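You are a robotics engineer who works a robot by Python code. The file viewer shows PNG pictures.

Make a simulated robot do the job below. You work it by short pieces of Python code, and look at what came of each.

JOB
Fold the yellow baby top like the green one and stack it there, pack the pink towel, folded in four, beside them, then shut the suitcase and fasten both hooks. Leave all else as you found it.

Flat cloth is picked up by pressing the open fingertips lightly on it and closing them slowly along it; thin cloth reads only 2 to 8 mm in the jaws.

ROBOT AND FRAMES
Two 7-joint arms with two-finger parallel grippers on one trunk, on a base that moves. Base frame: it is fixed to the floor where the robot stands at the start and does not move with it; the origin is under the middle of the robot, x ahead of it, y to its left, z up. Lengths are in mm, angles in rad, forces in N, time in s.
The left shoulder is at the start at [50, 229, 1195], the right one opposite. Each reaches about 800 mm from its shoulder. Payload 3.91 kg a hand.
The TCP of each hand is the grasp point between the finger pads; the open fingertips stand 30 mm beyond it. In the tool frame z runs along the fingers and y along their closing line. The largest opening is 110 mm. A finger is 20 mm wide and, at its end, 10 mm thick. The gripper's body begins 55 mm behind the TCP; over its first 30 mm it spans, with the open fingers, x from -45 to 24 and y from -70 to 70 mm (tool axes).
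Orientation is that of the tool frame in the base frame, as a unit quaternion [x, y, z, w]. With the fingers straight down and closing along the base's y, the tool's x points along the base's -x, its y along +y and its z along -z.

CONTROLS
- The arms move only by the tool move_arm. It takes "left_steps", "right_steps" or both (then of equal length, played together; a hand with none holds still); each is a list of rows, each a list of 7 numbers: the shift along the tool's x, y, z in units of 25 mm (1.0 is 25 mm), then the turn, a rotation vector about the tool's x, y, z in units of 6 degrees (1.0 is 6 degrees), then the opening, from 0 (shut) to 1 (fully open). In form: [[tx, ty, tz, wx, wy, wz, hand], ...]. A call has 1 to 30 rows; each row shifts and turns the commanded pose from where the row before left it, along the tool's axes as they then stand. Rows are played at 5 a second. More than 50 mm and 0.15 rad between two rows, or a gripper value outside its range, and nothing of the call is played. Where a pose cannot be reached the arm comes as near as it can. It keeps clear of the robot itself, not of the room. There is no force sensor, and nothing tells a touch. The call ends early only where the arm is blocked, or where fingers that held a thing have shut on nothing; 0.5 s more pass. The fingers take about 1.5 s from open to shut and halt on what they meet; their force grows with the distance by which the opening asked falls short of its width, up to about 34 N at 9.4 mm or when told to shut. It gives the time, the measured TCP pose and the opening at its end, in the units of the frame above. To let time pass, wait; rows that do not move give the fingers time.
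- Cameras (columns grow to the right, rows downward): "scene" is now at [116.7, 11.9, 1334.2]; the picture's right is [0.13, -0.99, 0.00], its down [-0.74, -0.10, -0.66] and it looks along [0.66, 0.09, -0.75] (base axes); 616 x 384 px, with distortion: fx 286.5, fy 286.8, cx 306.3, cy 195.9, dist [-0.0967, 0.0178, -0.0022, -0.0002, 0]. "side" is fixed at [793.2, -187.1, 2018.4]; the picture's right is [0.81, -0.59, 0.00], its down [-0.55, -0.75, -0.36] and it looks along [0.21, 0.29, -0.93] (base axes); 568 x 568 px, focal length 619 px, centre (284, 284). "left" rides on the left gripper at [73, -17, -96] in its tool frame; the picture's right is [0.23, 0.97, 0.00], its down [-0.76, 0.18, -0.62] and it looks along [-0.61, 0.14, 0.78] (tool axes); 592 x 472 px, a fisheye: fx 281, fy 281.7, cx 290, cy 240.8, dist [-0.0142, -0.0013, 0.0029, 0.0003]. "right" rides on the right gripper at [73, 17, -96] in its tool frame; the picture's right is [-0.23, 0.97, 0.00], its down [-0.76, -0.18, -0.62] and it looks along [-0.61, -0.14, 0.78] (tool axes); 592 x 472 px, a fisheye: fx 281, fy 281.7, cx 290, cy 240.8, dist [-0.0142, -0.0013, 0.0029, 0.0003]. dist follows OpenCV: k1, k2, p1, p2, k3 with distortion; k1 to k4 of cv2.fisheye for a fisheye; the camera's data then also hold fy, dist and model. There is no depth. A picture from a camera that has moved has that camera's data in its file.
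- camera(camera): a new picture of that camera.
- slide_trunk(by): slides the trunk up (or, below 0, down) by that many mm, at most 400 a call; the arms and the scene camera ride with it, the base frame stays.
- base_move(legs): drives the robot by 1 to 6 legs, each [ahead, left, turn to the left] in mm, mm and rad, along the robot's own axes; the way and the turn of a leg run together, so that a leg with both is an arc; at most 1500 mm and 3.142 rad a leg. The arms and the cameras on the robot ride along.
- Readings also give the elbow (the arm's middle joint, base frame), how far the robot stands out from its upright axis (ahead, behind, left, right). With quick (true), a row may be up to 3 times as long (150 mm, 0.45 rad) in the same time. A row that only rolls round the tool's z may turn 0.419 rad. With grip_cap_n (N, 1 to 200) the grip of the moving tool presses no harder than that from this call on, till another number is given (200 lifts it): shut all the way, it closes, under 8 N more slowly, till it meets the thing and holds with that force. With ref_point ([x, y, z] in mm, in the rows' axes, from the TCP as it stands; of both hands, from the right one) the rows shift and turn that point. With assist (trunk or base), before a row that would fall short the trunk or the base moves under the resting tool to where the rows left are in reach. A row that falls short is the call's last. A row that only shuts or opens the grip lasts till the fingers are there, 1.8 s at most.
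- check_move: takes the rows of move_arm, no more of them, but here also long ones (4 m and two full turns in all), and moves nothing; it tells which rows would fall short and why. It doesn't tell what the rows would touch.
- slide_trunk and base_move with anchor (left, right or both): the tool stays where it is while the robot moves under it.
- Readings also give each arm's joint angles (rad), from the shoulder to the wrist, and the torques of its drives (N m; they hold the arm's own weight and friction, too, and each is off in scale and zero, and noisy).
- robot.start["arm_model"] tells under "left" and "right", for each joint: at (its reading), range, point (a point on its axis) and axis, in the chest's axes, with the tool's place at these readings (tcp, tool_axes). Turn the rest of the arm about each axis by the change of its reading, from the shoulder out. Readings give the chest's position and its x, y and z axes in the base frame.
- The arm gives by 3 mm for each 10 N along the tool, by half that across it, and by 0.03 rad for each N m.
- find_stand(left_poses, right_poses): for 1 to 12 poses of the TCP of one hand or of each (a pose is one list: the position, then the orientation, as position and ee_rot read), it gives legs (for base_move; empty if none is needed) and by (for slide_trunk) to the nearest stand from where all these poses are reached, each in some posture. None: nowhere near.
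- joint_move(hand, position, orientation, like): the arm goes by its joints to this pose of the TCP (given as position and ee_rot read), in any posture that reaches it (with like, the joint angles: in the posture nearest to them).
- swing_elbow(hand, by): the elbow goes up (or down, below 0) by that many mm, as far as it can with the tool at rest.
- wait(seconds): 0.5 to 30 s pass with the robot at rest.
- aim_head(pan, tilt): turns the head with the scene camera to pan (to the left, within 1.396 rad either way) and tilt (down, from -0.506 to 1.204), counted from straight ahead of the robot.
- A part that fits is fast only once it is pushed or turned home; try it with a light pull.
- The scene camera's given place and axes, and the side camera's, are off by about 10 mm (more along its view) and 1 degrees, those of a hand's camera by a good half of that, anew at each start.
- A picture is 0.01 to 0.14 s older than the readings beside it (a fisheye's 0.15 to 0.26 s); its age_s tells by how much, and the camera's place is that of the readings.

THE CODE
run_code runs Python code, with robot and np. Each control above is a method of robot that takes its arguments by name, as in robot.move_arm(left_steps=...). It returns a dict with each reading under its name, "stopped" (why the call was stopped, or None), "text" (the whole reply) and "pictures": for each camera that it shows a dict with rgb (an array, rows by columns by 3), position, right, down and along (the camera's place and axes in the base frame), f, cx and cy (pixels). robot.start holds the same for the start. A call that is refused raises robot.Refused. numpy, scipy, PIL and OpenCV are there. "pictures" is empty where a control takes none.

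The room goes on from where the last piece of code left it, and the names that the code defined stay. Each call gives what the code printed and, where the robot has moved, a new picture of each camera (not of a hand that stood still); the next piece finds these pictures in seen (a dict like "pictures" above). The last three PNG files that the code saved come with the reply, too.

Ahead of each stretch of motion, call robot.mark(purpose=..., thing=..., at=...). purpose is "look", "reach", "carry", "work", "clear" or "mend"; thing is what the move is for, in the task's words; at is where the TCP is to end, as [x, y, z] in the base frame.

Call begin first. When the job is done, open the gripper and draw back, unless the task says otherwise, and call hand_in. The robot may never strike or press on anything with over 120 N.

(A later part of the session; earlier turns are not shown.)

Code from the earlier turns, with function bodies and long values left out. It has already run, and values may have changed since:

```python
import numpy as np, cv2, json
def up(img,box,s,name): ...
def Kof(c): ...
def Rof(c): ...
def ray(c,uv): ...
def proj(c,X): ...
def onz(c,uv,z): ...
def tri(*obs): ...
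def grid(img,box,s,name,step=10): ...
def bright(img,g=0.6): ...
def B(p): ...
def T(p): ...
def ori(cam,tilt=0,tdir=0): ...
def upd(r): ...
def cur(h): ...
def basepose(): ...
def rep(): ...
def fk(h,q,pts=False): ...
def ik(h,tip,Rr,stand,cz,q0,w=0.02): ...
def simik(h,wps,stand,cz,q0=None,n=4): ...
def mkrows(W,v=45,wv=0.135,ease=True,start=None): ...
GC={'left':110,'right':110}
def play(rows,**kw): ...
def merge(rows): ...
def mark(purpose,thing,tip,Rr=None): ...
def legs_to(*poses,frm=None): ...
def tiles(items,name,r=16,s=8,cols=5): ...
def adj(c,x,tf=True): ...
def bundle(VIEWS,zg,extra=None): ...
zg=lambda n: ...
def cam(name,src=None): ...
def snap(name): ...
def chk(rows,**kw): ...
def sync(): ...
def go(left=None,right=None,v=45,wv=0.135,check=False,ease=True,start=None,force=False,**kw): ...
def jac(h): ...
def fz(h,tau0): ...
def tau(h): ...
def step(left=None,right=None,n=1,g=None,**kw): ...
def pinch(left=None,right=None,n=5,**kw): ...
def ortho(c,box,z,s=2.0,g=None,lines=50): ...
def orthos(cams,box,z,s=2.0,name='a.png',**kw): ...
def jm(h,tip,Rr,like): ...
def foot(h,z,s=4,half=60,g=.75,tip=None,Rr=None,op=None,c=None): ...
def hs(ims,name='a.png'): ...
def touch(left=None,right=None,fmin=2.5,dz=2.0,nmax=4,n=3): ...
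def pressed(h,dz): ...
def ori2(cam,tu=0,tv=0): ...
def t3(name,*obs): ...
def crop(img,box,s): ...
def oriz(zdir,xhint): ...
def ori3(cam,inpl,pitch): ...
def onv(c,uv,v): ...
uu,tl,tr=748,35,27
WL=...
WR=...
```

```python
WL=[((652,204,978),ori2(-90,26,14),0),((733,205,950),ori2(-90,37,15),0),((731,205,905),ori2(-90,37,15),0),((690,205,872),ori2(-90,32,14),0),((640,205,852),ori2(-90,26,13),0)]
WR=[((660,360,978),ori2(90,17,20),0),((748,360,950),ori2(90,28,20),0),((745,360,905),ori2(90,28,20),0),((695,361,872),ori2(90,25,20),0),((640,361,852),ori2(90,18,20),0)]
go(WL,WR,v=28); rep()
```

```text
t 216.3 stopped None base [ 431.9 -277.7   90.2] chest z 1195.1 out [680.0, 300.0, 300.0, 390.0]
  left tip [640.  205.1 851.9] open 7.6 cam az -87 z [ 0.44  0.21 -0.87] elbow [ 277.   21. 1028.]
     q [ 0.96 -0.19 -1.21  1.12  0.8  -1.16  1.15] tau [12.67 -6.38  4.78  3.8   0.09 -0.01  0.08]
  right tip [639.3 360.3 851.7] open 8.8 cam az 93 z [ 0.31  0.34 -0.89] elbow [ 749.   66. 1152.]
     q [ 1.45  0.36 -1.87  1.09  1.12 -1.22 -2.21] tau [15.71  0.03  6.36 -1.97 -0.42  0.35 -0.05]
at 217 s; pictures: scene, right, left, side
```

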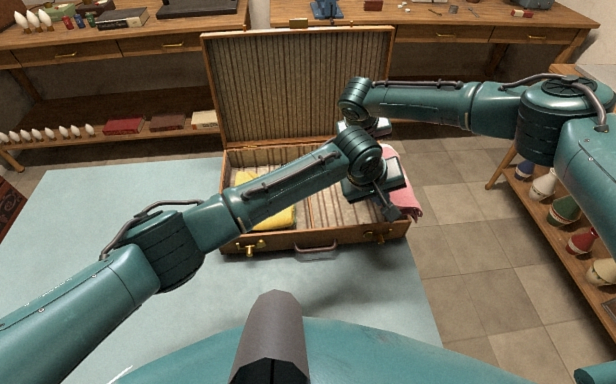

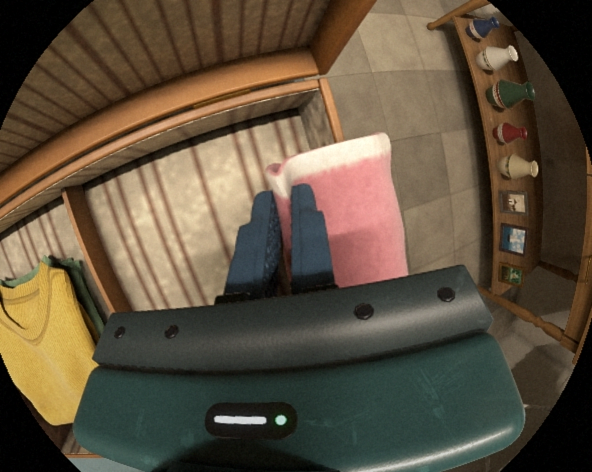

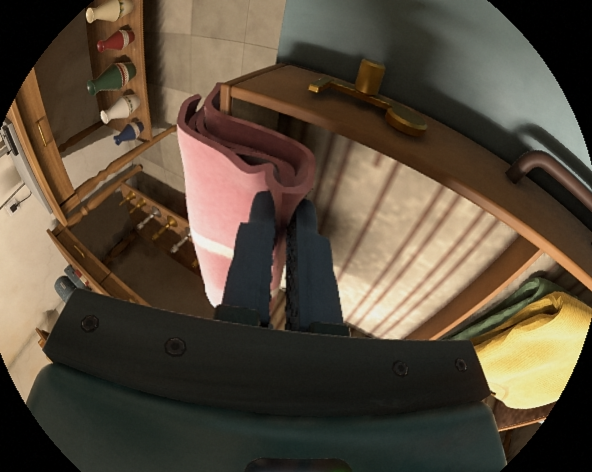

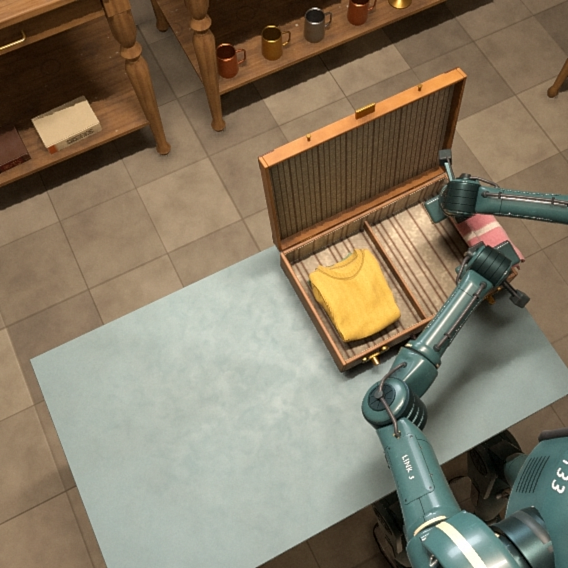

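```python
WL=[((585,211,836),ori2(-90,23,12),0),((552,213,810),ori2(-90,22,11),0),((540,213,796),ori2(-90,22,10),0)]
WR=[((585,367,836),ori2(90,17,21),0),((552,369,810),ori2(90,17,22),0),((540,369,796),ori2(90,17,22),0)]
go(WL,WR,v=22); rep()
```

```text
t 219.3 stopped None base [ 431.8 -277.7   90.2] chest z 1195.8 out [690.0, 300.0, 300.0, 300.0]
  left tip [540.4 212.5 796.4] open 7.6 cam az -88 z [ 0.37  0.18 -0.91] elbow [ 204.   14. 1003.]
     q [ 0.88  0.05 -1.22  1.25  0.85 -1.17  1.06] tau [11.47 -4.7   4.59  3.99  0.43 -0.15  0.1 ]
  right tip [539.8 368.3 796.8] open 8.8 cam az 94 z [ 0.28  0.37 -0.88] elbow [ 650.   69. 1107.]
     q [ 1.3   0.04 -1.85  0.74  1.07 -1.14 -2.19] tau [16.19 -0.39  4.46 -2.31 -0.64  0.43  0.05]
at 219 s; pictures: scene, right, left, side
```

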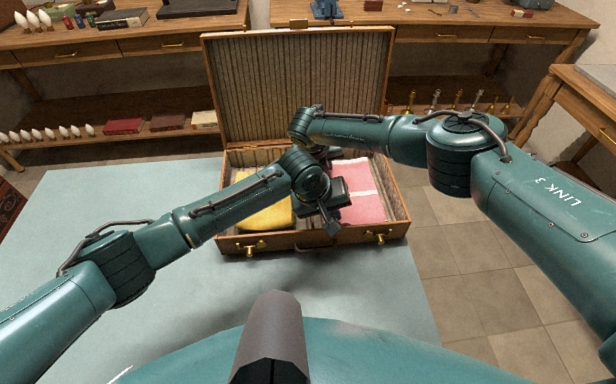

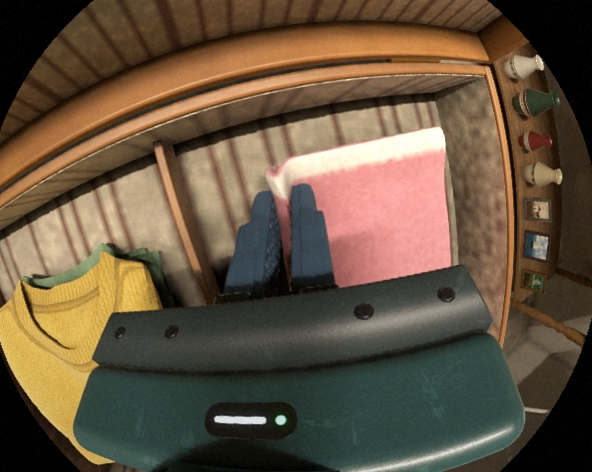

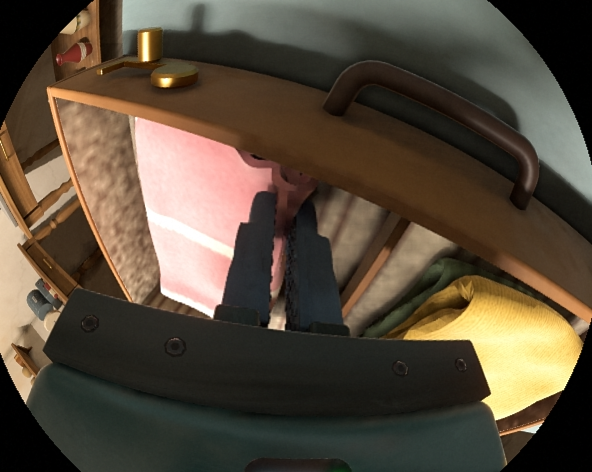

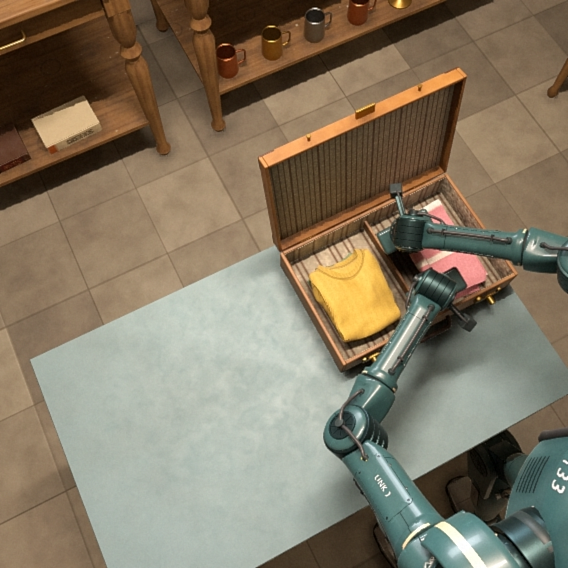

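```python
mark('clear','pink towel',(500,330,960))
WL=[((529,213,797),ori2(-90,22,10),30),((518,213,806),ori2(-90,22,10),34),((510,208,850),ori2(-90,20,10),36),((420,150,920),ori2(-105,15,18),38),((330,70,930),ori2(-130,12,25),40)]
WR=[((529,369,797),ori2(90,17,22),30),((518,369,806),ori2(90,17,22),34),((511,366,850),ori2(90,15,22),38),((500,360,930),ori2(90,8,26),48),((490,365,1020),ori2(90,0,38),60)]
go(WL,WR,v=36); rep()
PG={k:snap(k) for k in('scene','side','left','right')}
orthos([PG['scene'],PG['side']],(470,150,700,440),785,2.6)
```

```text
t 222.2 stopped None base [ 431.8 -277.7   90.2] chest z 1194.4 out [650.0, 300.0, 500.0, 380.0]
  left tip [329.7  70.  931. ] open 40.4 cam az -132 z [ 0.2   0.42 -0.89] elbow [ -10.  -36. 1076.]
     q [ 1.    0.81 -1.32  2.48  0.76 -1.55  0.85] tau [ 8.53 -0.34  5.5   1.78 -0.19 -0.05  0.1 ]
  right tip [ 491.5  365.5 1019.9] open 58.8 cam az 90 z [-0.    0.62 -0.79] elbow [ 745.   70. 1217.]
     q [ 1.66  0.35 -1.7   1.42  1.05 -1.2  -1.93] tau [14.05  0.11  7.53 -2.49 -0.43  0.19 -0.06]
at 222 s; pictures: scene, right, left, side, a.png
```

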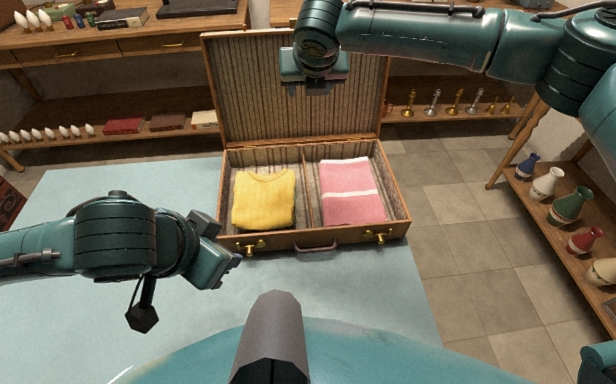

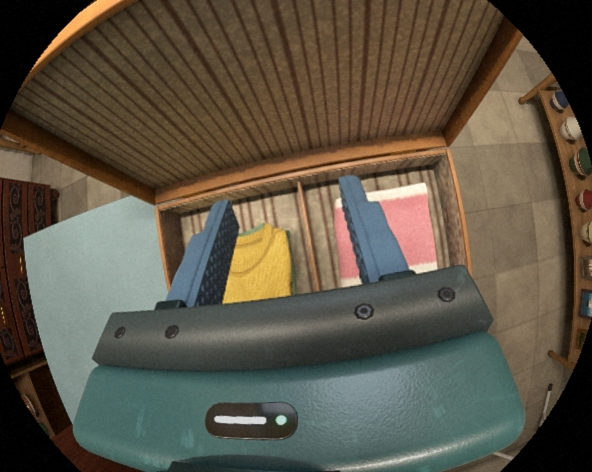

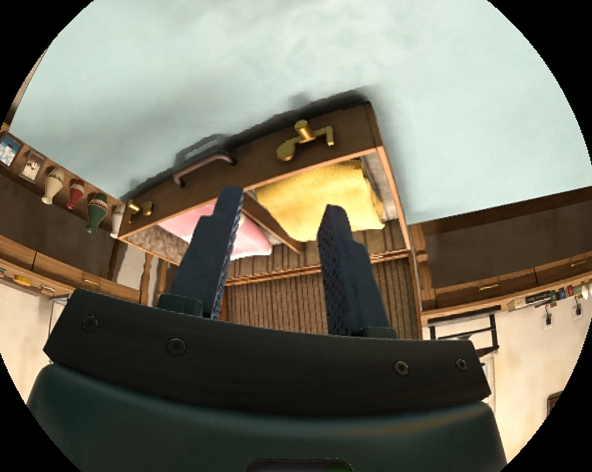

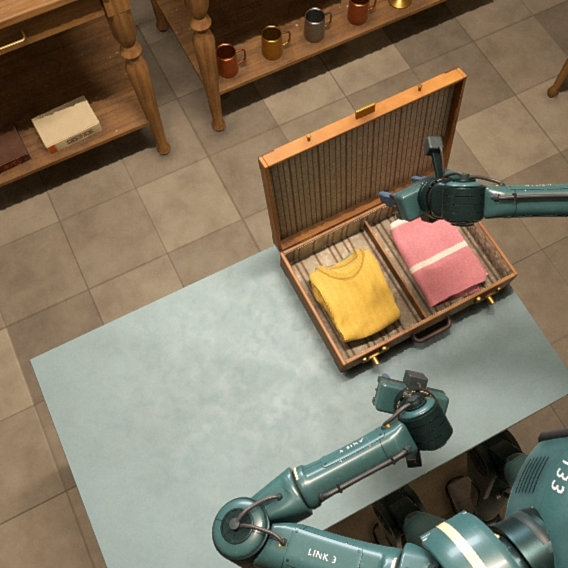

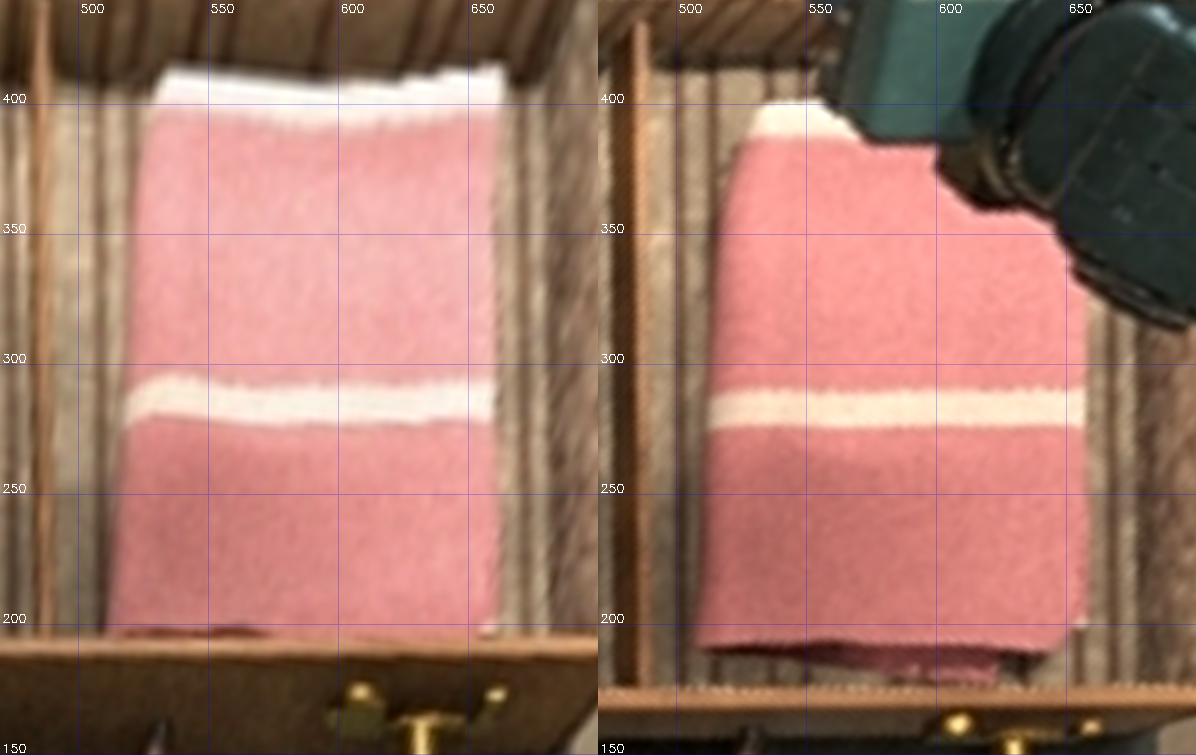

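```python
rep()
```

```text
t 222.2 stopped None base [ 431.8 -277.7   90.2] chest z 1194.4 out [650.0, 300.0, 500.0, 380.0]
  left tip [329.7  70.  931. ] open 40.4 cam az -132 z [ 0.2   0.42 -0.89] elbow [ -10.  -36. 1076.]
     q [ 1.    0.81 -1.32  2.48  0.76 -1.55  0.85] tau [ 8.53 -0.34  5.5   1.78 -0.19 -0.05  0.1 ]
  right tip [ 491.5  365.5 1019.9] open 58.8 cam az 90 z [-0.    0.62 -0.79] elbow [ 745.   70. 1217.]
     q [ 1.66  0.35 -1.7   1.42  1.05 -1.2  -1.93] tau [14.05  0.11  7.53 -2.49 -0.43  0.19 -0.06]
at 222 s; pictures: none, as the robot has not moved
```

```python
PH={n:snap(n) for n in ['scene','side','left','right']}
hs([PH['side']['rgb'],PH['scene']['rgb']],'a.png')
hs([PH['left']['rgb'],PH['right']['rgb']],'b.png')
```

```text
at 222 s; pictures: a.png, b.png
```

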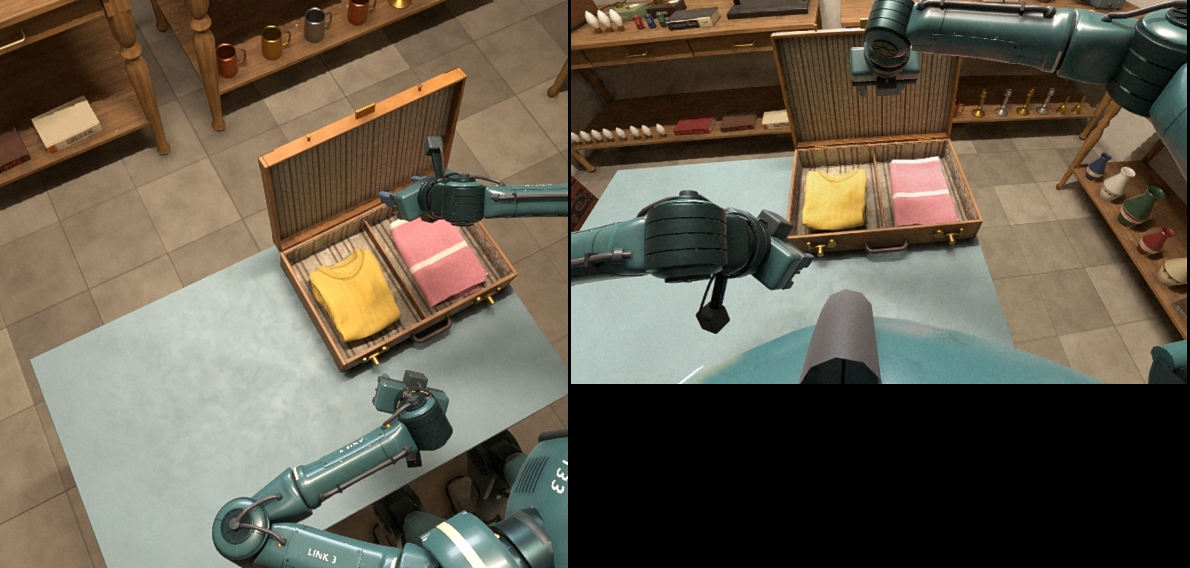

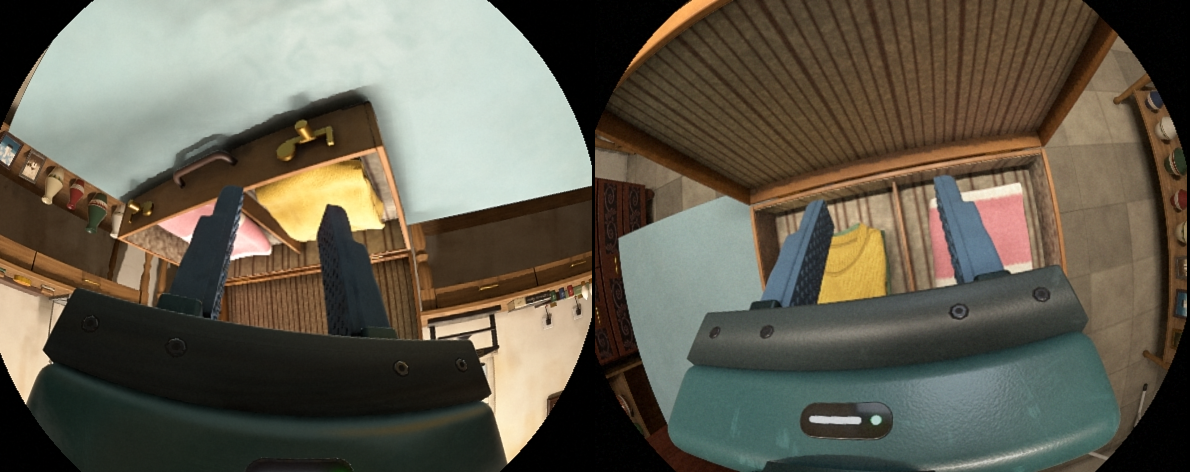

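```python
rep()
grid(PH['side']['rgb'],(280,60,480,180),5,'a.png')
hs([crop(PH['scene']['rgb'],(200,130,430,270),4)],'b.png')
hs([crop(bright(PH['left']['rgb'],0.8) if False else PH['left']['rgb'],(240,90,380,190),7)],'c.png')
```

```text
t 222.2 stopped None base [ 431.8 -277.7   90.2] chest z 1194.4 out [650.0, 300.0, 500.0, 380.0]
  left tip [329.7  70.  931. ] open 40.4 cam az -132 z [ 0.2   0.42 -0.89] elbow [ -10.  -36. 1076.]
     q [ 1.    0.81 -1.32  2.48  0.76 -1.55  0.85] tau [ 8.53 -0.34  5.5   1.78 -0.19 -0.05  0.1 ]
  right tip [ 491.5  365.5 1019.9] open 58.8 cam az 90 z [-0.    0.62 -0.79] elbow [ 745.   70. 1217.]
     q [ 1.66  0.35 -1.7   1.42  1.05 -1.2  -1.93] tau [14.05  0.11  7.53 -2.49 -0.43  0.19 -0.06]
at 222 s; pictures: a.png, b.png, c.png
```

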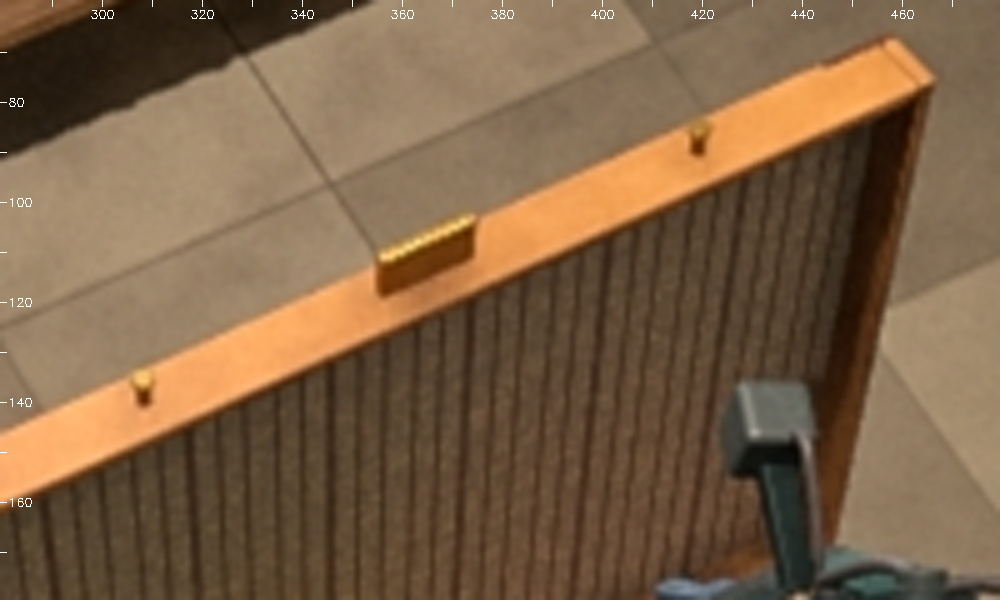

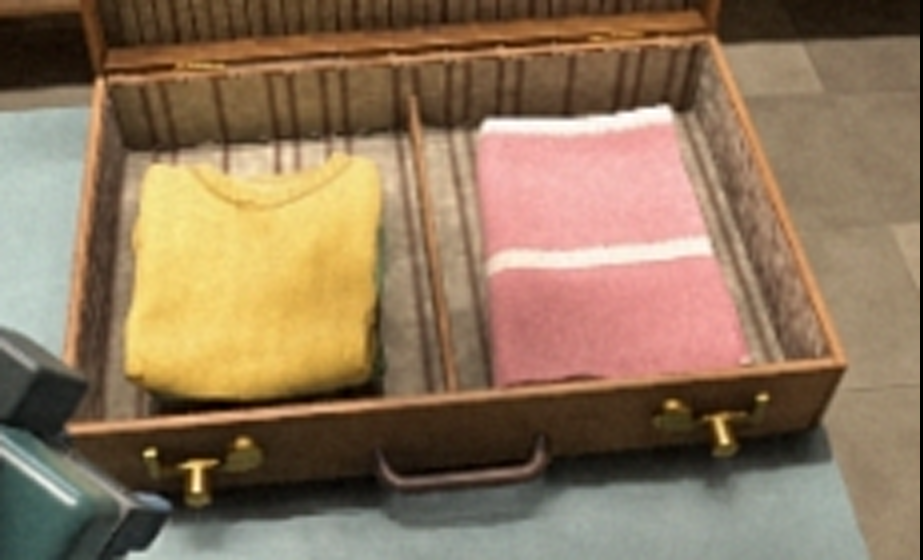

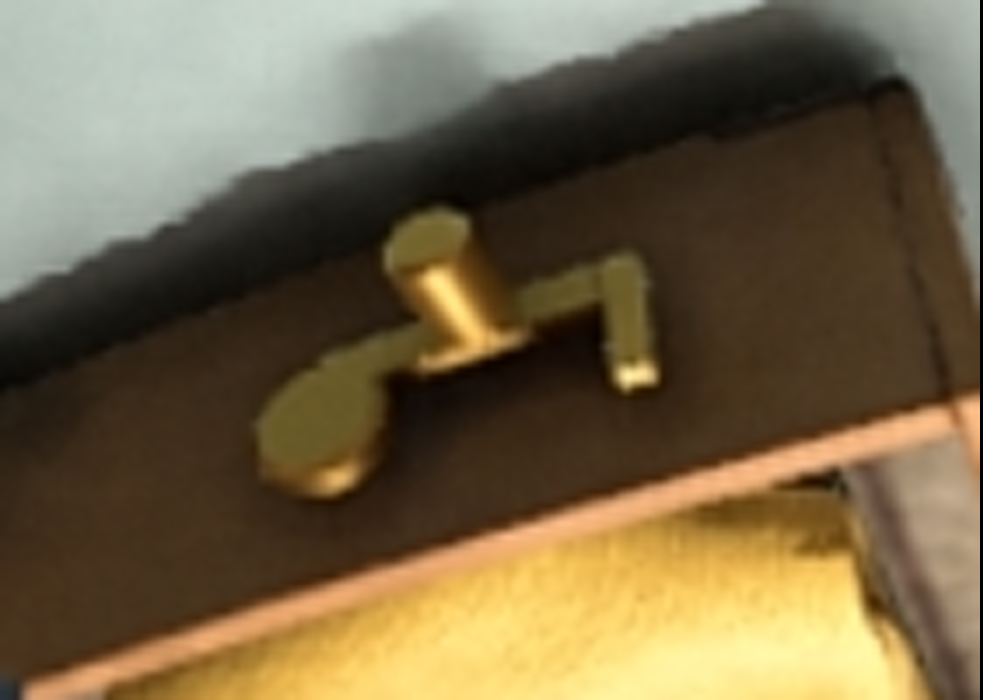

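```python
def orthov(c,box,v,s=6.0,g=None,lines=10):
    u0,z0,u1,z1=box; U,Z=np.meshgrid(np.arange(u0,u1,1/s),np.arange(z1,z0,-1/s))
    X=np.c_[U.ravel(),np.full(U.size,v),Z.ravel()]; uv=proj(c,X).astype(np.float32)
    uv[(X-c['position'])@c['along']<=0]=-10
    img=c['rgb'] if g is None else bright(c['rgb'],g)
    im=cv2.remap(img,uv[:,0].reshape(U.shape),uv[:,1].reshape(U.shape),cv2.INTER_CUBIC); ov=im.copy()
    for u in range(int(np.ceil(u0/lines))*lines,u1,lines):
        x=int((u-u0)*s); cv2.line(ov,(x,0),(x,im.shape[0]),(0,0,255),1)
    for z in range(int(np.ceil(z0/lines))*lines,z1,lines):
        y=int((z1-z)*s); cv2.line(ov,(0,y),(im.shape[1],y),(0,0,255),1)
    im=cv2.addWeighted(im,.75,ov,.25,0)
    for u in range(int(np.ceil(u0/lines))*lines,u1,lines): cv2.putText(im,str(u),(int((u-u0)*s)+2,12),0,.4,(255,255,255),1)
    for z in range(int(np.ceil(z0/lines))*lines,z1,lines): cv2.putText(im,str(z),(2,int((z1-z)*s)-2),0,.4,(255,255,255),1)
    return im
L,S,SD,Rc=PH['left'],PH['scene'],PH['side'],PH['right']
print(L['position'],S['position'],SD['position'],Rc['position'])
lp=lambda x,y:(240+x/7-.5,90+y/7-.5)
sp=lambda x,y:(200+x/4-.5,130+y/4-.5)
grid(SD['rgb'],(330,270,530,390),5,'a.png')
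t3('knob end L',(L,lp(428,242)),(S,sp(197,496)))
t3('pivot L',(L,lp(320,420)),(S,sp(243,458)))
t3('tip L',(L,lp(635,365)),(S,sp(150,455)))
t3('corner rim FL',(L,lp(975,395)),(S,sp(62,430)))
hs([orthov(L,(265,755,420,845),150,6)],'b.png')
```

```text
[ 271.53  -36.95 1001.05] [ 441.64 -154.88 1329.29] [  49.52  -45.26 2028.13] [ 510.37  343.32 1168.13]
knob end L [346. 140. 790.] 0.4
pivot L [371. 155. 802.] 0.0
tip L [324. 157. 809.] 0.2
corner rim FL [280. 168. 822.] 0.2
at 222 s; pictures: a.png, b.png
```

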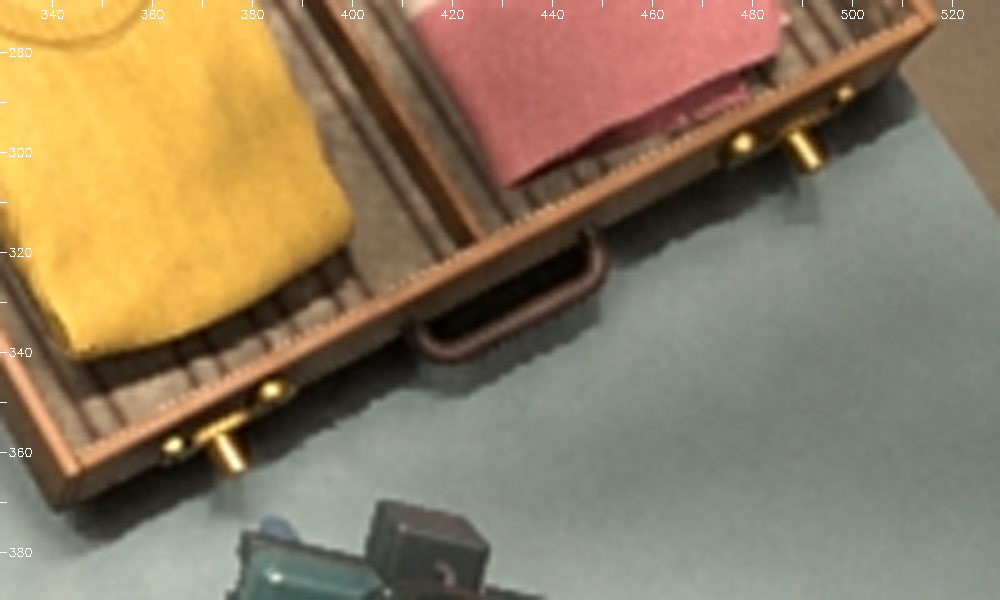

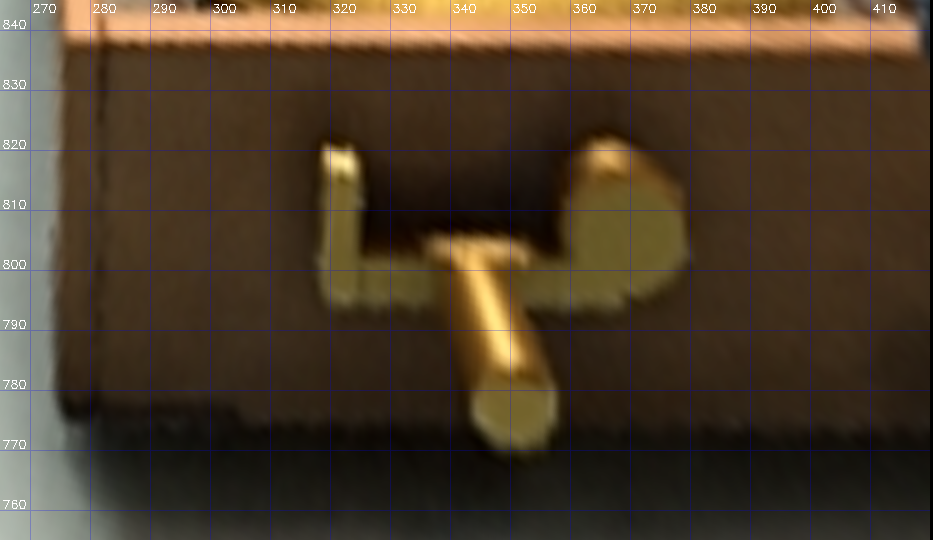

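```python
grid(SD['rgb'],(245,140,385,280),7,'a.png')
grid(Rc['rgb'],(130,110,480,240),4,'b.png')
grid(S['rgb'],(190,15,410,165),5,'c.png')
```

```text
at 222 s; pictures: a.png, b.png, c.png
```

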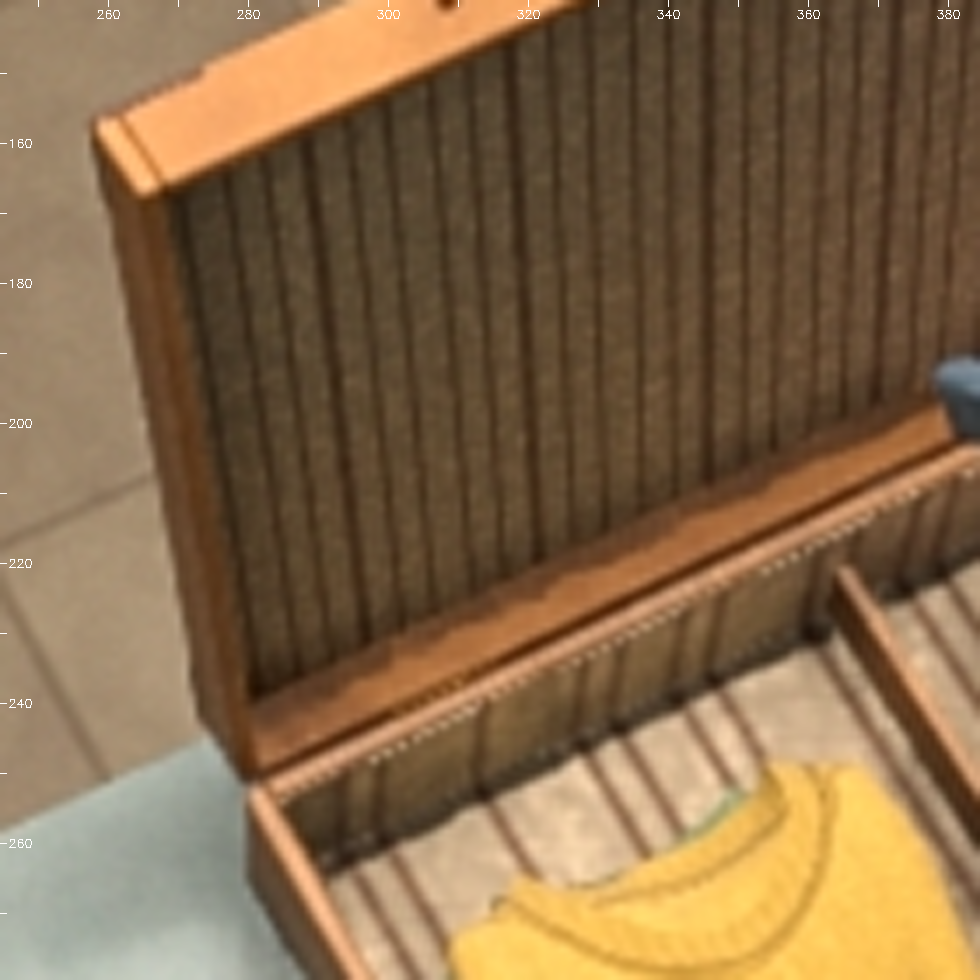

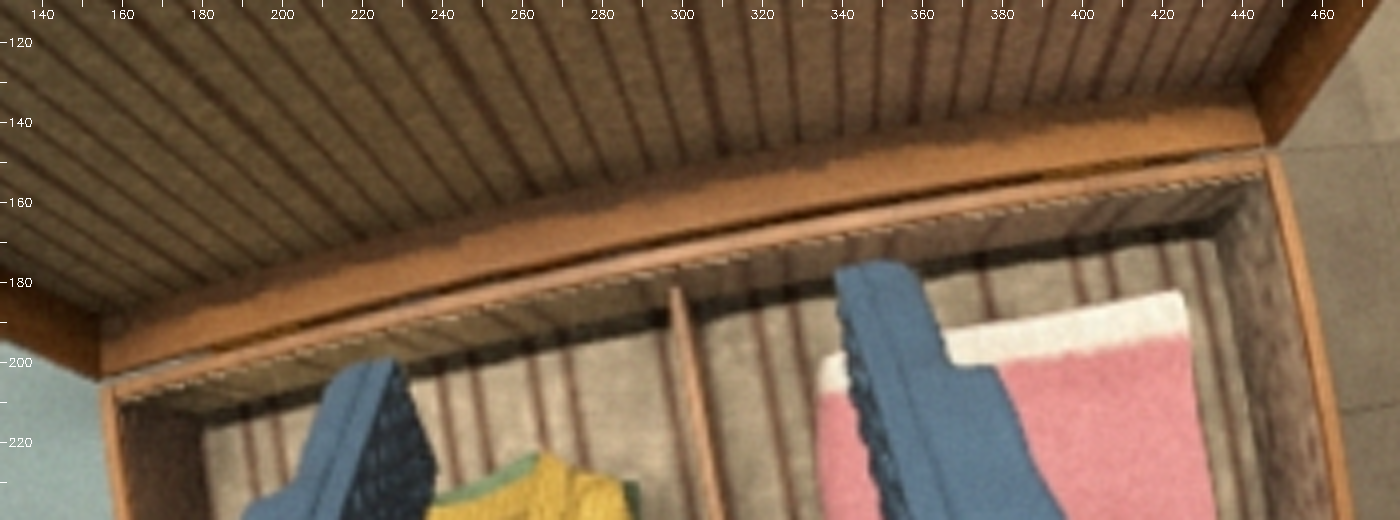

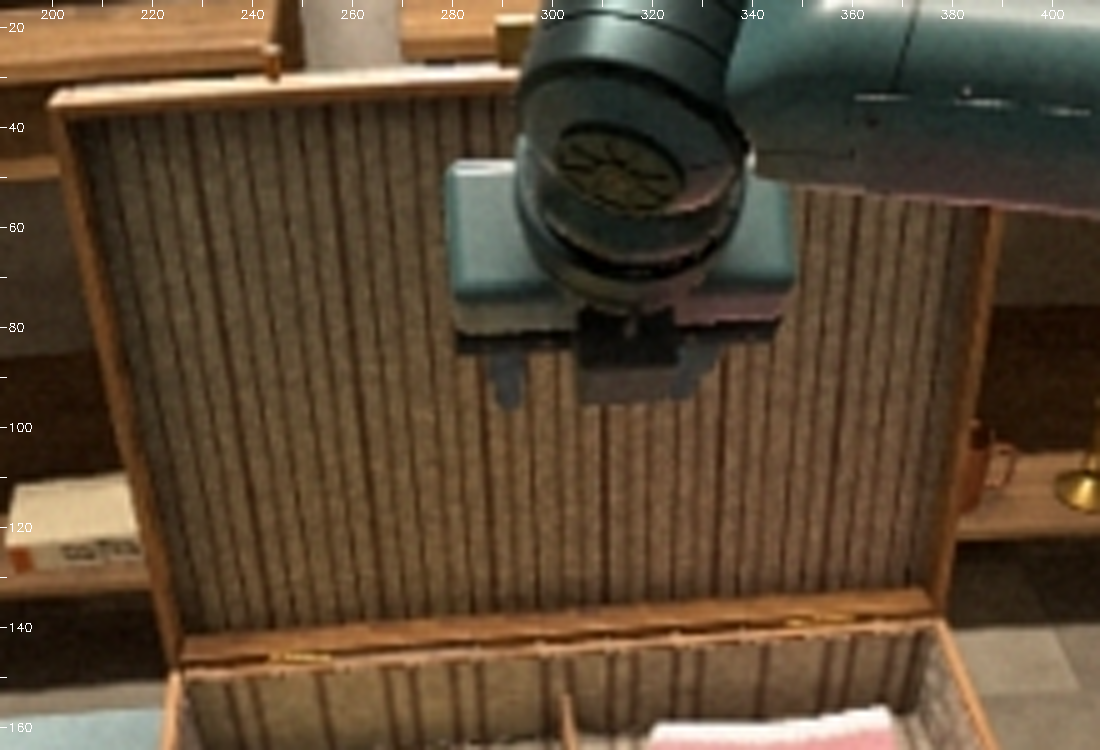

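```python
a_=lambda x,y:(245+x/7-.5,140+y/7-.5)
b_=lambda x,y:(130+x/4-.5,110+y/4-.5)
c_=lambda x,y:(190+x/5-.5,15+y/5-.5)
d_=lambda x,y:(280+x/5-.5,60+y/5-.5)
e_=lambda x,y:(330+x/5-.5,270+y/5-.5)
t3('back rim L',(SD,a_(248,790)),(S,c_(168,672)),(Rc,b_(100,387)))
t3('back rim L sd+r',(SD,a_(248,790)),(Rc,b_(100,387)))
t3('back rim L s+r',(S,c_(168,672)),(Rc,b_(100,387)))
t3('back rim L s+sd',(S,c_(168,672)),(SD,a_(248,790)))
t3('back rim R',(S,c_(945,618)),(Rc,b_(1278,154)))
t3('lid top front L',(SD,a_(138,198)),(S,c_(50,105)))
t3('lid top back L',(SD,a_(93,123)),(S,c_(55,92)))
t3('pin L head',(SD,d_(143,380)),(S,c_(272,48)))
t3('pin L base',(SD,d_(144,401)),(S,c_(274,80)))
t3('tab top L',(SD,d_(377,258)),(S,c_(497,17)))
t3('tab base L',(SD,d_(381,296)),(S,c_(499,66)))
t3('front rim L',(SD,e_(72,478)),(S,sp(62,430)),(L,lp(975,395)))
t3('front rim R',(SD,e_(937,22)),(S,sp(846,365)))
t3('knob L end',(SD,e_(238,468)),(S,sp(197,496)),(L,lp(428,242)))
t3('knob R end',(SD,e_(815,165)),(S,sp(727,448)))
t3('piv L',(SD,e_(276,396)),(S,sp(243,458)),(L,lp(320,420)))
t3('piv R',(SD,e_(745,150)),(S,sp(672,418)))
```

```text
back rim L [276. 431. 829.] 1.7
back rim L sd+r [276. 431. 826.] 1.5
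back rim L s+r [279. 428. 833.] 1.4
back rim L s+sd [275. 433. 830.] 0.3
back rim R [691. 430. 832.] 0.5
lid top front L [ 277.  483. 1097.] 1.7
lid top back L [ 275.  508. 1094.] 0.9
pin L head [ 371.  499. 1108.] 1.3
pin L base [ 370.  497. 1096.] 0.9
tab top L [ 466.  501. 1115.] 1.2
tab base L [ 466.  496. 1097.] 0.9
front rim L [279. 161. 828.] 1.9
front rim R [693. 163. 826.] 0.7
knob L end [345. 138. 792.] 0.6
knob R end [628. 139. 791.] 0.6
piv L [371. 155. 802.] 0.1
piv R [601. 157. 800.] 0.2
at 222 s; pictures: none, as the robot has not moved
```

```python
HV,HZ=432,831
def lidP(th,R=284,d=14,u=486):
    t=np.radians(th); return np.array([u,HV-R*np.cos(t)+d*np.sin(t),HZ+R*np.sin(t)+d*np.cos(t)])
def lidW(th,pitch,op,ext=8,**k):
    Rr=ori2(90,0,pitch); return (lidP(th,**k)+Rr.apply([0,0,ext]),Rr,op)
for p0,p1 in((65,45),(70,40),(62,55)):
    print(p0,p1)
    W=[((486,440,1135),ori2(90,0,p0),70)]+[lidW(th,p1+(p0-p1)*th/101,30) for th in(101,85,70,55,40,25,12,0)]
    simik('right',W,basepose(),1195)
    go(right=W,check=True)
```

```text
65 45
r [ 486  440 1135] err 0 0 q [ 1.73  0.31 -1.71  1.36  0.64 -1.07 -1.76] elb [ 734.   72. 1240.] wr [ 486.  241. 1228.] ext 500
r [ 486.  507. 1104.] err 0 0 q [ 1.64  0.14 -1.72  0.94  0.67 -0.84 -1.89] elb [ 684.   82. 1214.] wr [ 486.  308. 1197.] ext 562
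r [ 486.  428. 1111.] err 0 0 q [ 1.71  0.32 -1.71  1.39  0.67 -1.09 -1.76] elb [ 738.   71. 1234.] wr [ 486.  234. 1215.] ext 494
r [ 486.  355. 1099.] err 0 0 q [ 1.73  0.42 -1.71  1.71  0.67 -1.27 -1.64] elb [ 767.   62. 1238.] wr [ 486.  167. 1212.] ext 431
r [ 486.  287. 1067.] err 0 0 q [ 1.71  0.46 -1.73  1.95  0.66 -1.42 -1.51] elb [ 780.   58. 1230.] wr [ 486.  105. 1191.] ext 375
r [ 486.  230. 1019.] err 0 0 q [ 1.63  0.47 -1.78  2.12  0.6  -1.52 -1.37] elb [ 781.   59. 1209.] wr [ 486.   54. 1152.] ext 334
r [486. 187. 959.] err 0 0 q [ 1.52  0.44 -1.87  2.19  0.5  -1.58 -1.25] elb [ 774.   62. 1174.] wr [ 486.   18. 1100.] ext 316
r [486. 163. 898.] err 0 0 q [ 1.4   0.41 -1.96  2.16  0.39 -1.57 -1.18] elb [ 766.   60. 1139.] wr [ 486.    1. 1047.] ext 323
r [486. 154. 839.] err 0 0 q [ 1.3   0.38 -2.04  2.06  0.3  -1.5  -1.14] elb [ 759.   54. 1107.] wr [486.  -2. 995.] ext 348
rows 21 every row is in reach
70 40
r [ 486  440 1135] err 0 0 q [ 1.7   0.32 -1.71  1.4   0.49 -1.07 -1.68] elb [ 739.   72. 1231.] wr [ 486.  233. 1210.] ext 492
r [ 486.  507. 1104.] err 0 0 q [ 1.62  0.16 -1.73  0.99  0.51 -0.83 -1.76] elb [ 691.   82. 1206.] wr [ 486.  301. 1180.] ext 556
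r [ 486.  428. 1112.] err 0 0 q [ 1.69  0.33 -1.72  1.42  0.57 -1.09 -1.7 ] elb [ 741.   71. 1228.] wr [ 486.  229. 1204.] ext 488
r [ 486.  355. 1099.] err 0 0 q [ 1.72  0.42 -1.71  1.72  0.62 -1.28 -1.62] elb [ 768.   62. 1234.] wr [ 486.  163. 1206.] ext 427
r [ 486.  287. 1067.] err 0 0 q [ 1.7   0.46 -1.73  1.95  0.64 -1.42 -1.51] elb [ 781.   58. 1228.] wr [ 486.  104. 1189.] ext 374
r [ 486.  230. 1019.] err 0 0 q [ 1.63  0.47 -1.77  2.11  0.62 -1.52 -1.39] elb [ 782.   59. 1208.] wr [ 486.   57. 1155.] ext 335
r [486. 186. 958.] err 0 0 q [ 1.52  0.45 -1.84  2.18  0.55 -1.56 -1.29] elb [ 777.   61. 1175.] wr [ 486.   24. 1107.] ext 318
r [486. 163. 898.] err 0 0 q [ 1.41  0.43 -1.92  2.15  0.47 -1.54 -1.23] elb [ 771.   59. 1141.] wr [ 486.   11. 1057.] ext 326
r [486. 153. 839.] err 0 0 q [ 1.31  0.41 -1.99  2.05  0.41 -1.46 -1.2 ] elb [ 765.   54. 1111.] wr [ 486.   12. 1007.] ext 350
rows 20 every row is in reach
62 55
r [ 486  440 1135] err 0 0 q [ 1.75  0.3  -1.7   1.32  0.72 -1.07 -1.82] elb [ 731.   72. 1245.] wr [ 486.  246. 1238.] ext 506
r [ 486.  507. 1103.] err 0 0 q [ 1.65  0.13 -1.71  0.89  0.77 -0.85 -1.98] elb [ 679.   82. 1218.] wr [ 486.  313. 1207.] ext 567
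r [ 486.  428. 1111.] err 0 0 q [ 1.71  0.32 -1.71  1.38  0.69 -1.09 -1.78] elb [ 737.   72. 1235.] wr [ 486.  236. 1218.] ext 495
r [ 486.  355. 1099.] err 0 0 q [ 1.72  0.42 -1.72  1.72  0.65 -1.27 -1.63] elb [ 767.   62. 1237.] wr [ 486.  165. 1209.] ext 429
r [ 486.  287. 1068.] err 0 0 q [ 1.69  0.46 -1.75  1.97  0.59 -1.43 -1.48] elb [ 781.   58. 1226.] wr [ 486.   99. 1182.] ext 370
r [ 486.  230. 1020.] err 0 0 q [ 1.61  0.46 -1.81  2.14  0.48 -1.56 -1.33] elb [ 779.   60. 1201.] wr [ 486.   44. 1137.] ext 327
r [486. 187. 959.] err 0 0 q [ 1.48  0.42 -1.92  2.21  0.33 -1.65 -1.2 ] elb [ 769.   62. 1163.] wr [ 486.    3. 1080.] ext 311
r [486. 164. 899.] err 0 0 q [ 1.36  0.38 -2.03  2.16  0.19 -1.66 -1.12] elb [ 758.   60. 1125.] wr [ 486.  -18. 1023.] ext 322
r [486. 155. 840.] err 0 0 q [ 1.25  0.34 -2.12  2.05  0.08 -1.61 -1.05] elb [ 748.   53. 1091.] wr [486. -26. 967.] ext 351
rows 19 every row is in reach
at 222 s; pictures: scene, side
```

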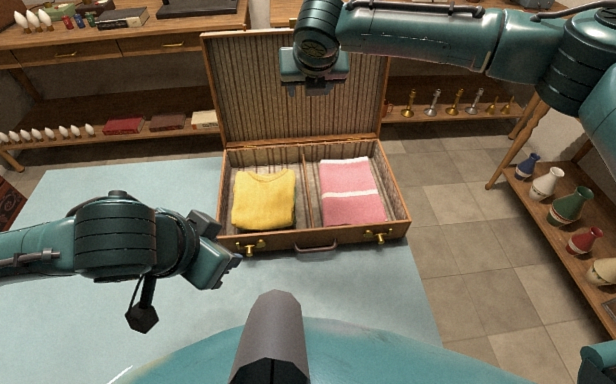

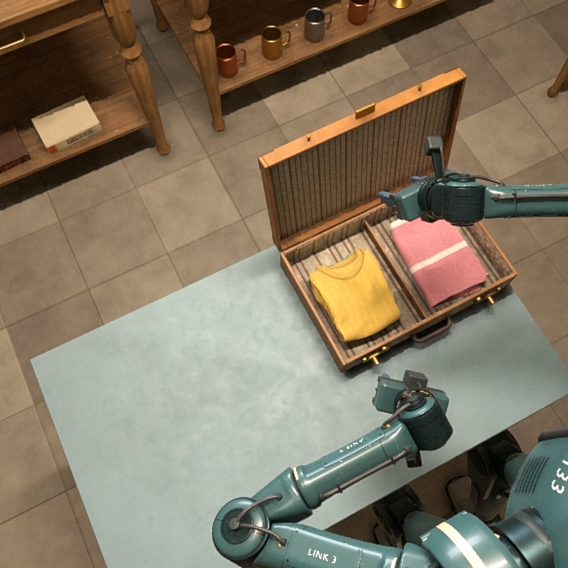

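```python
Rg=ori2(90,0,68)
mark('reach','suitcase lid tab',(486,507,1106),Rg)
go(right=[((488,400,1100),ori2(90,0,56),66),((486,455,1128),Rg,70)])
rep()
R1=snap('right'); SD1=snap('side'); S1=snap('scene')
grid(R1['rgb'],(150,80,450,300),4,'a.png')
```

```text
t 223.7 stopped None base [ 431.8 -277.8   90.2] chest z 1194.4 out [740.0, 300.0, 500.0, 360.0]
  left tip [330.1  70.3 931.1] open 40.4 cam az -132 z [ 0.2   0.42 -0.89] elbow [ -10.  -36. 1076.]
     q [ 1.    0.81 -1.32  2.48  0.77 -1.55  0.85] tau [ 7.97  0.41  5.4   2.   -0.28  0.05  0.03]
  right tip [ 486.3  455.3 1127.8] open 68.8 cam az 90 z [ 0.    0.93 -0.38] elbow [ 726.   73. 1230.]
     q [ 1.7   0.28 -1.72  1.29  0.56 -1.02 -1.73] tau [15.11  0.57  6.95 -2.7  -0.77  0.22  0.02]
at 224 s; pictures: scene, right, side, a.png
```

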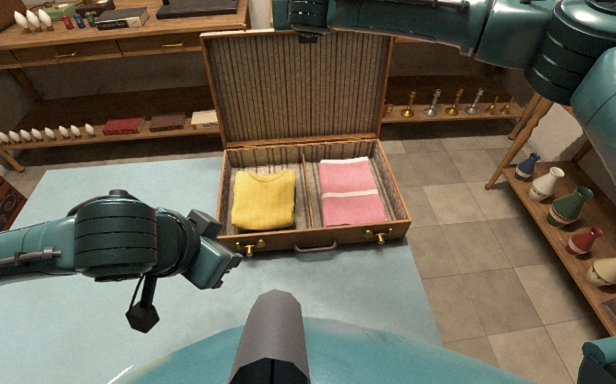

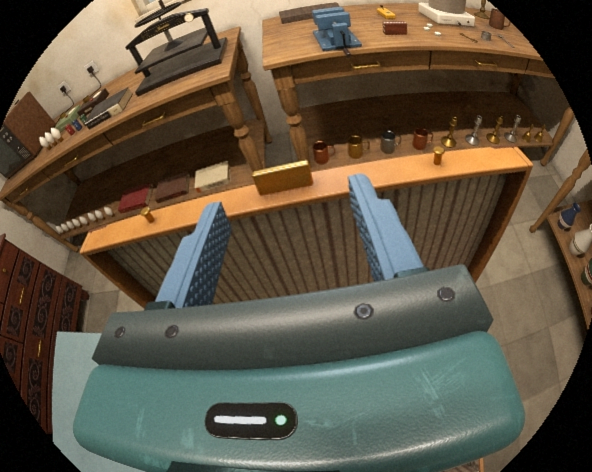

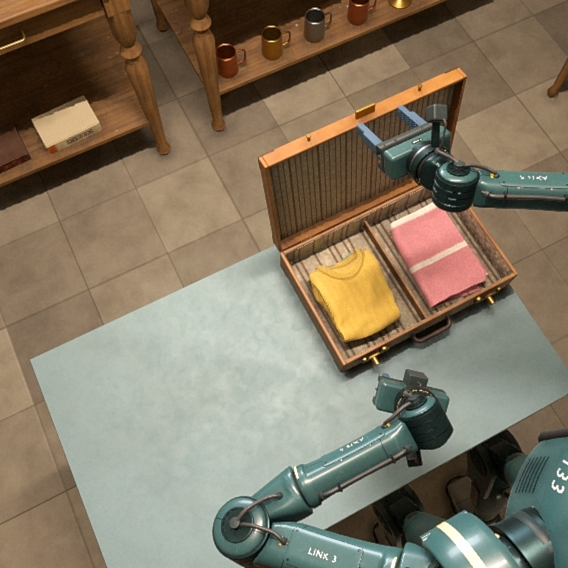

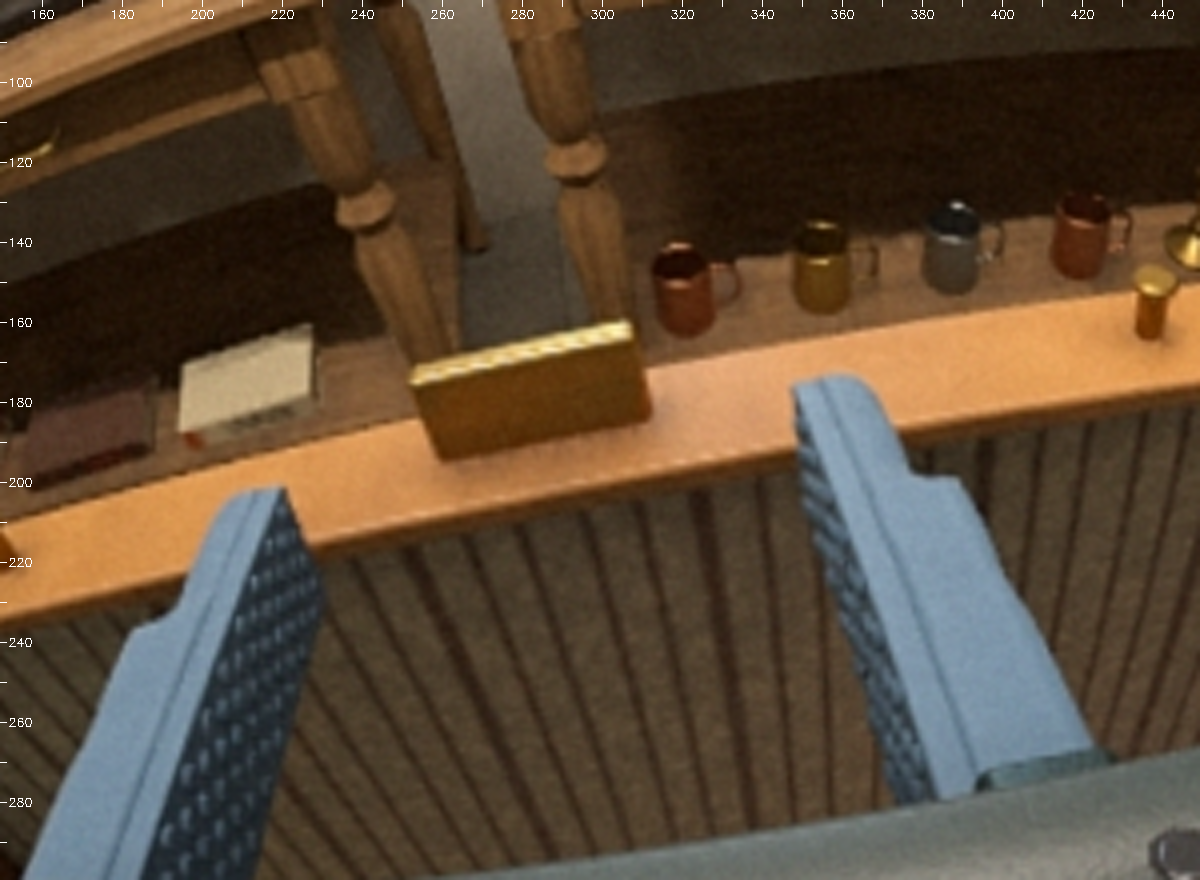

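```python
f_=lambda x,y:(150+x/4-.5,80+y/4-.5)
tl=t3('tab top L',(R1,f_(412,380)),(SD,d_(377,260)))
tr=t3('tab top R',(R1,f_(634,330)),(SD,d_(475,220)))
bl=t3('tab base L',(R1,f_(440,461)),(SD,d_(381,296)))
br=t3('tab base R',(R1,f_(652,417)),(SD,d_(474,254)))
t3('pin R head',(R1,f_(1155,278)),(SD,d_(699,128)))
t3('pin R base',(R1,f_(1150,333)),(SD,d_(698,149)))
t3('pin L head',(R1,(145.5,211)),(SD,d_(143,380)))
t3('lid top front L',(R1,(81.5,253)),(SD,a_(138,198)))
t3('lid top front R',(R1,(530.5,164.5)),(SD,d_(934,85)))
tip,Rr,op=cur('right')
for s in(-1,1):
    for x in(10,-10):
        P=tip+Rr.apply([x,s*op/2,0]); print(s,x,P.round(0),proj(R1,P).round(1),proj(SD1,P).round(1))
grid(SD1['rgb'],(340,90,440,160),9,'a.png')
grid(R1['rgb'],(60,130,560,280),2.6,'b.png')
```

```text
tab top L [ 463.  500. 1111.] 1.7
tab top R [ 502.  499. 1112.] 0.8
tab base L [ 463.  494. 1095.] 2.5
tab base R [ 502.  496. 1094.] 2.3
pin R head [ 602.  504. 1099.] 0.7
pin R base [ 607.  508. 1080.] 0.2
pin L head [ 368.  497. 1106.] 1.7
lid top front L [ 274.  481. 1093.] 1.5
lid top front R [ 691.  482. 1095.] 0.5
-1 10 [ 452.  459. 1137.] [220.1 199. ] [362.6 122.9]
-1 -10 [ 452.  452. 1119.] [231.9 228.1] [363.6 132.6]
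1 10 [ 521.  459. 1137.] [346.5 173.6] [397.4 107.5]
1 -10 [ 521.  451. 1119.] [350.6 206.1] [397.9 117.3]
at 224 s; pictures: a.png, b.png
```

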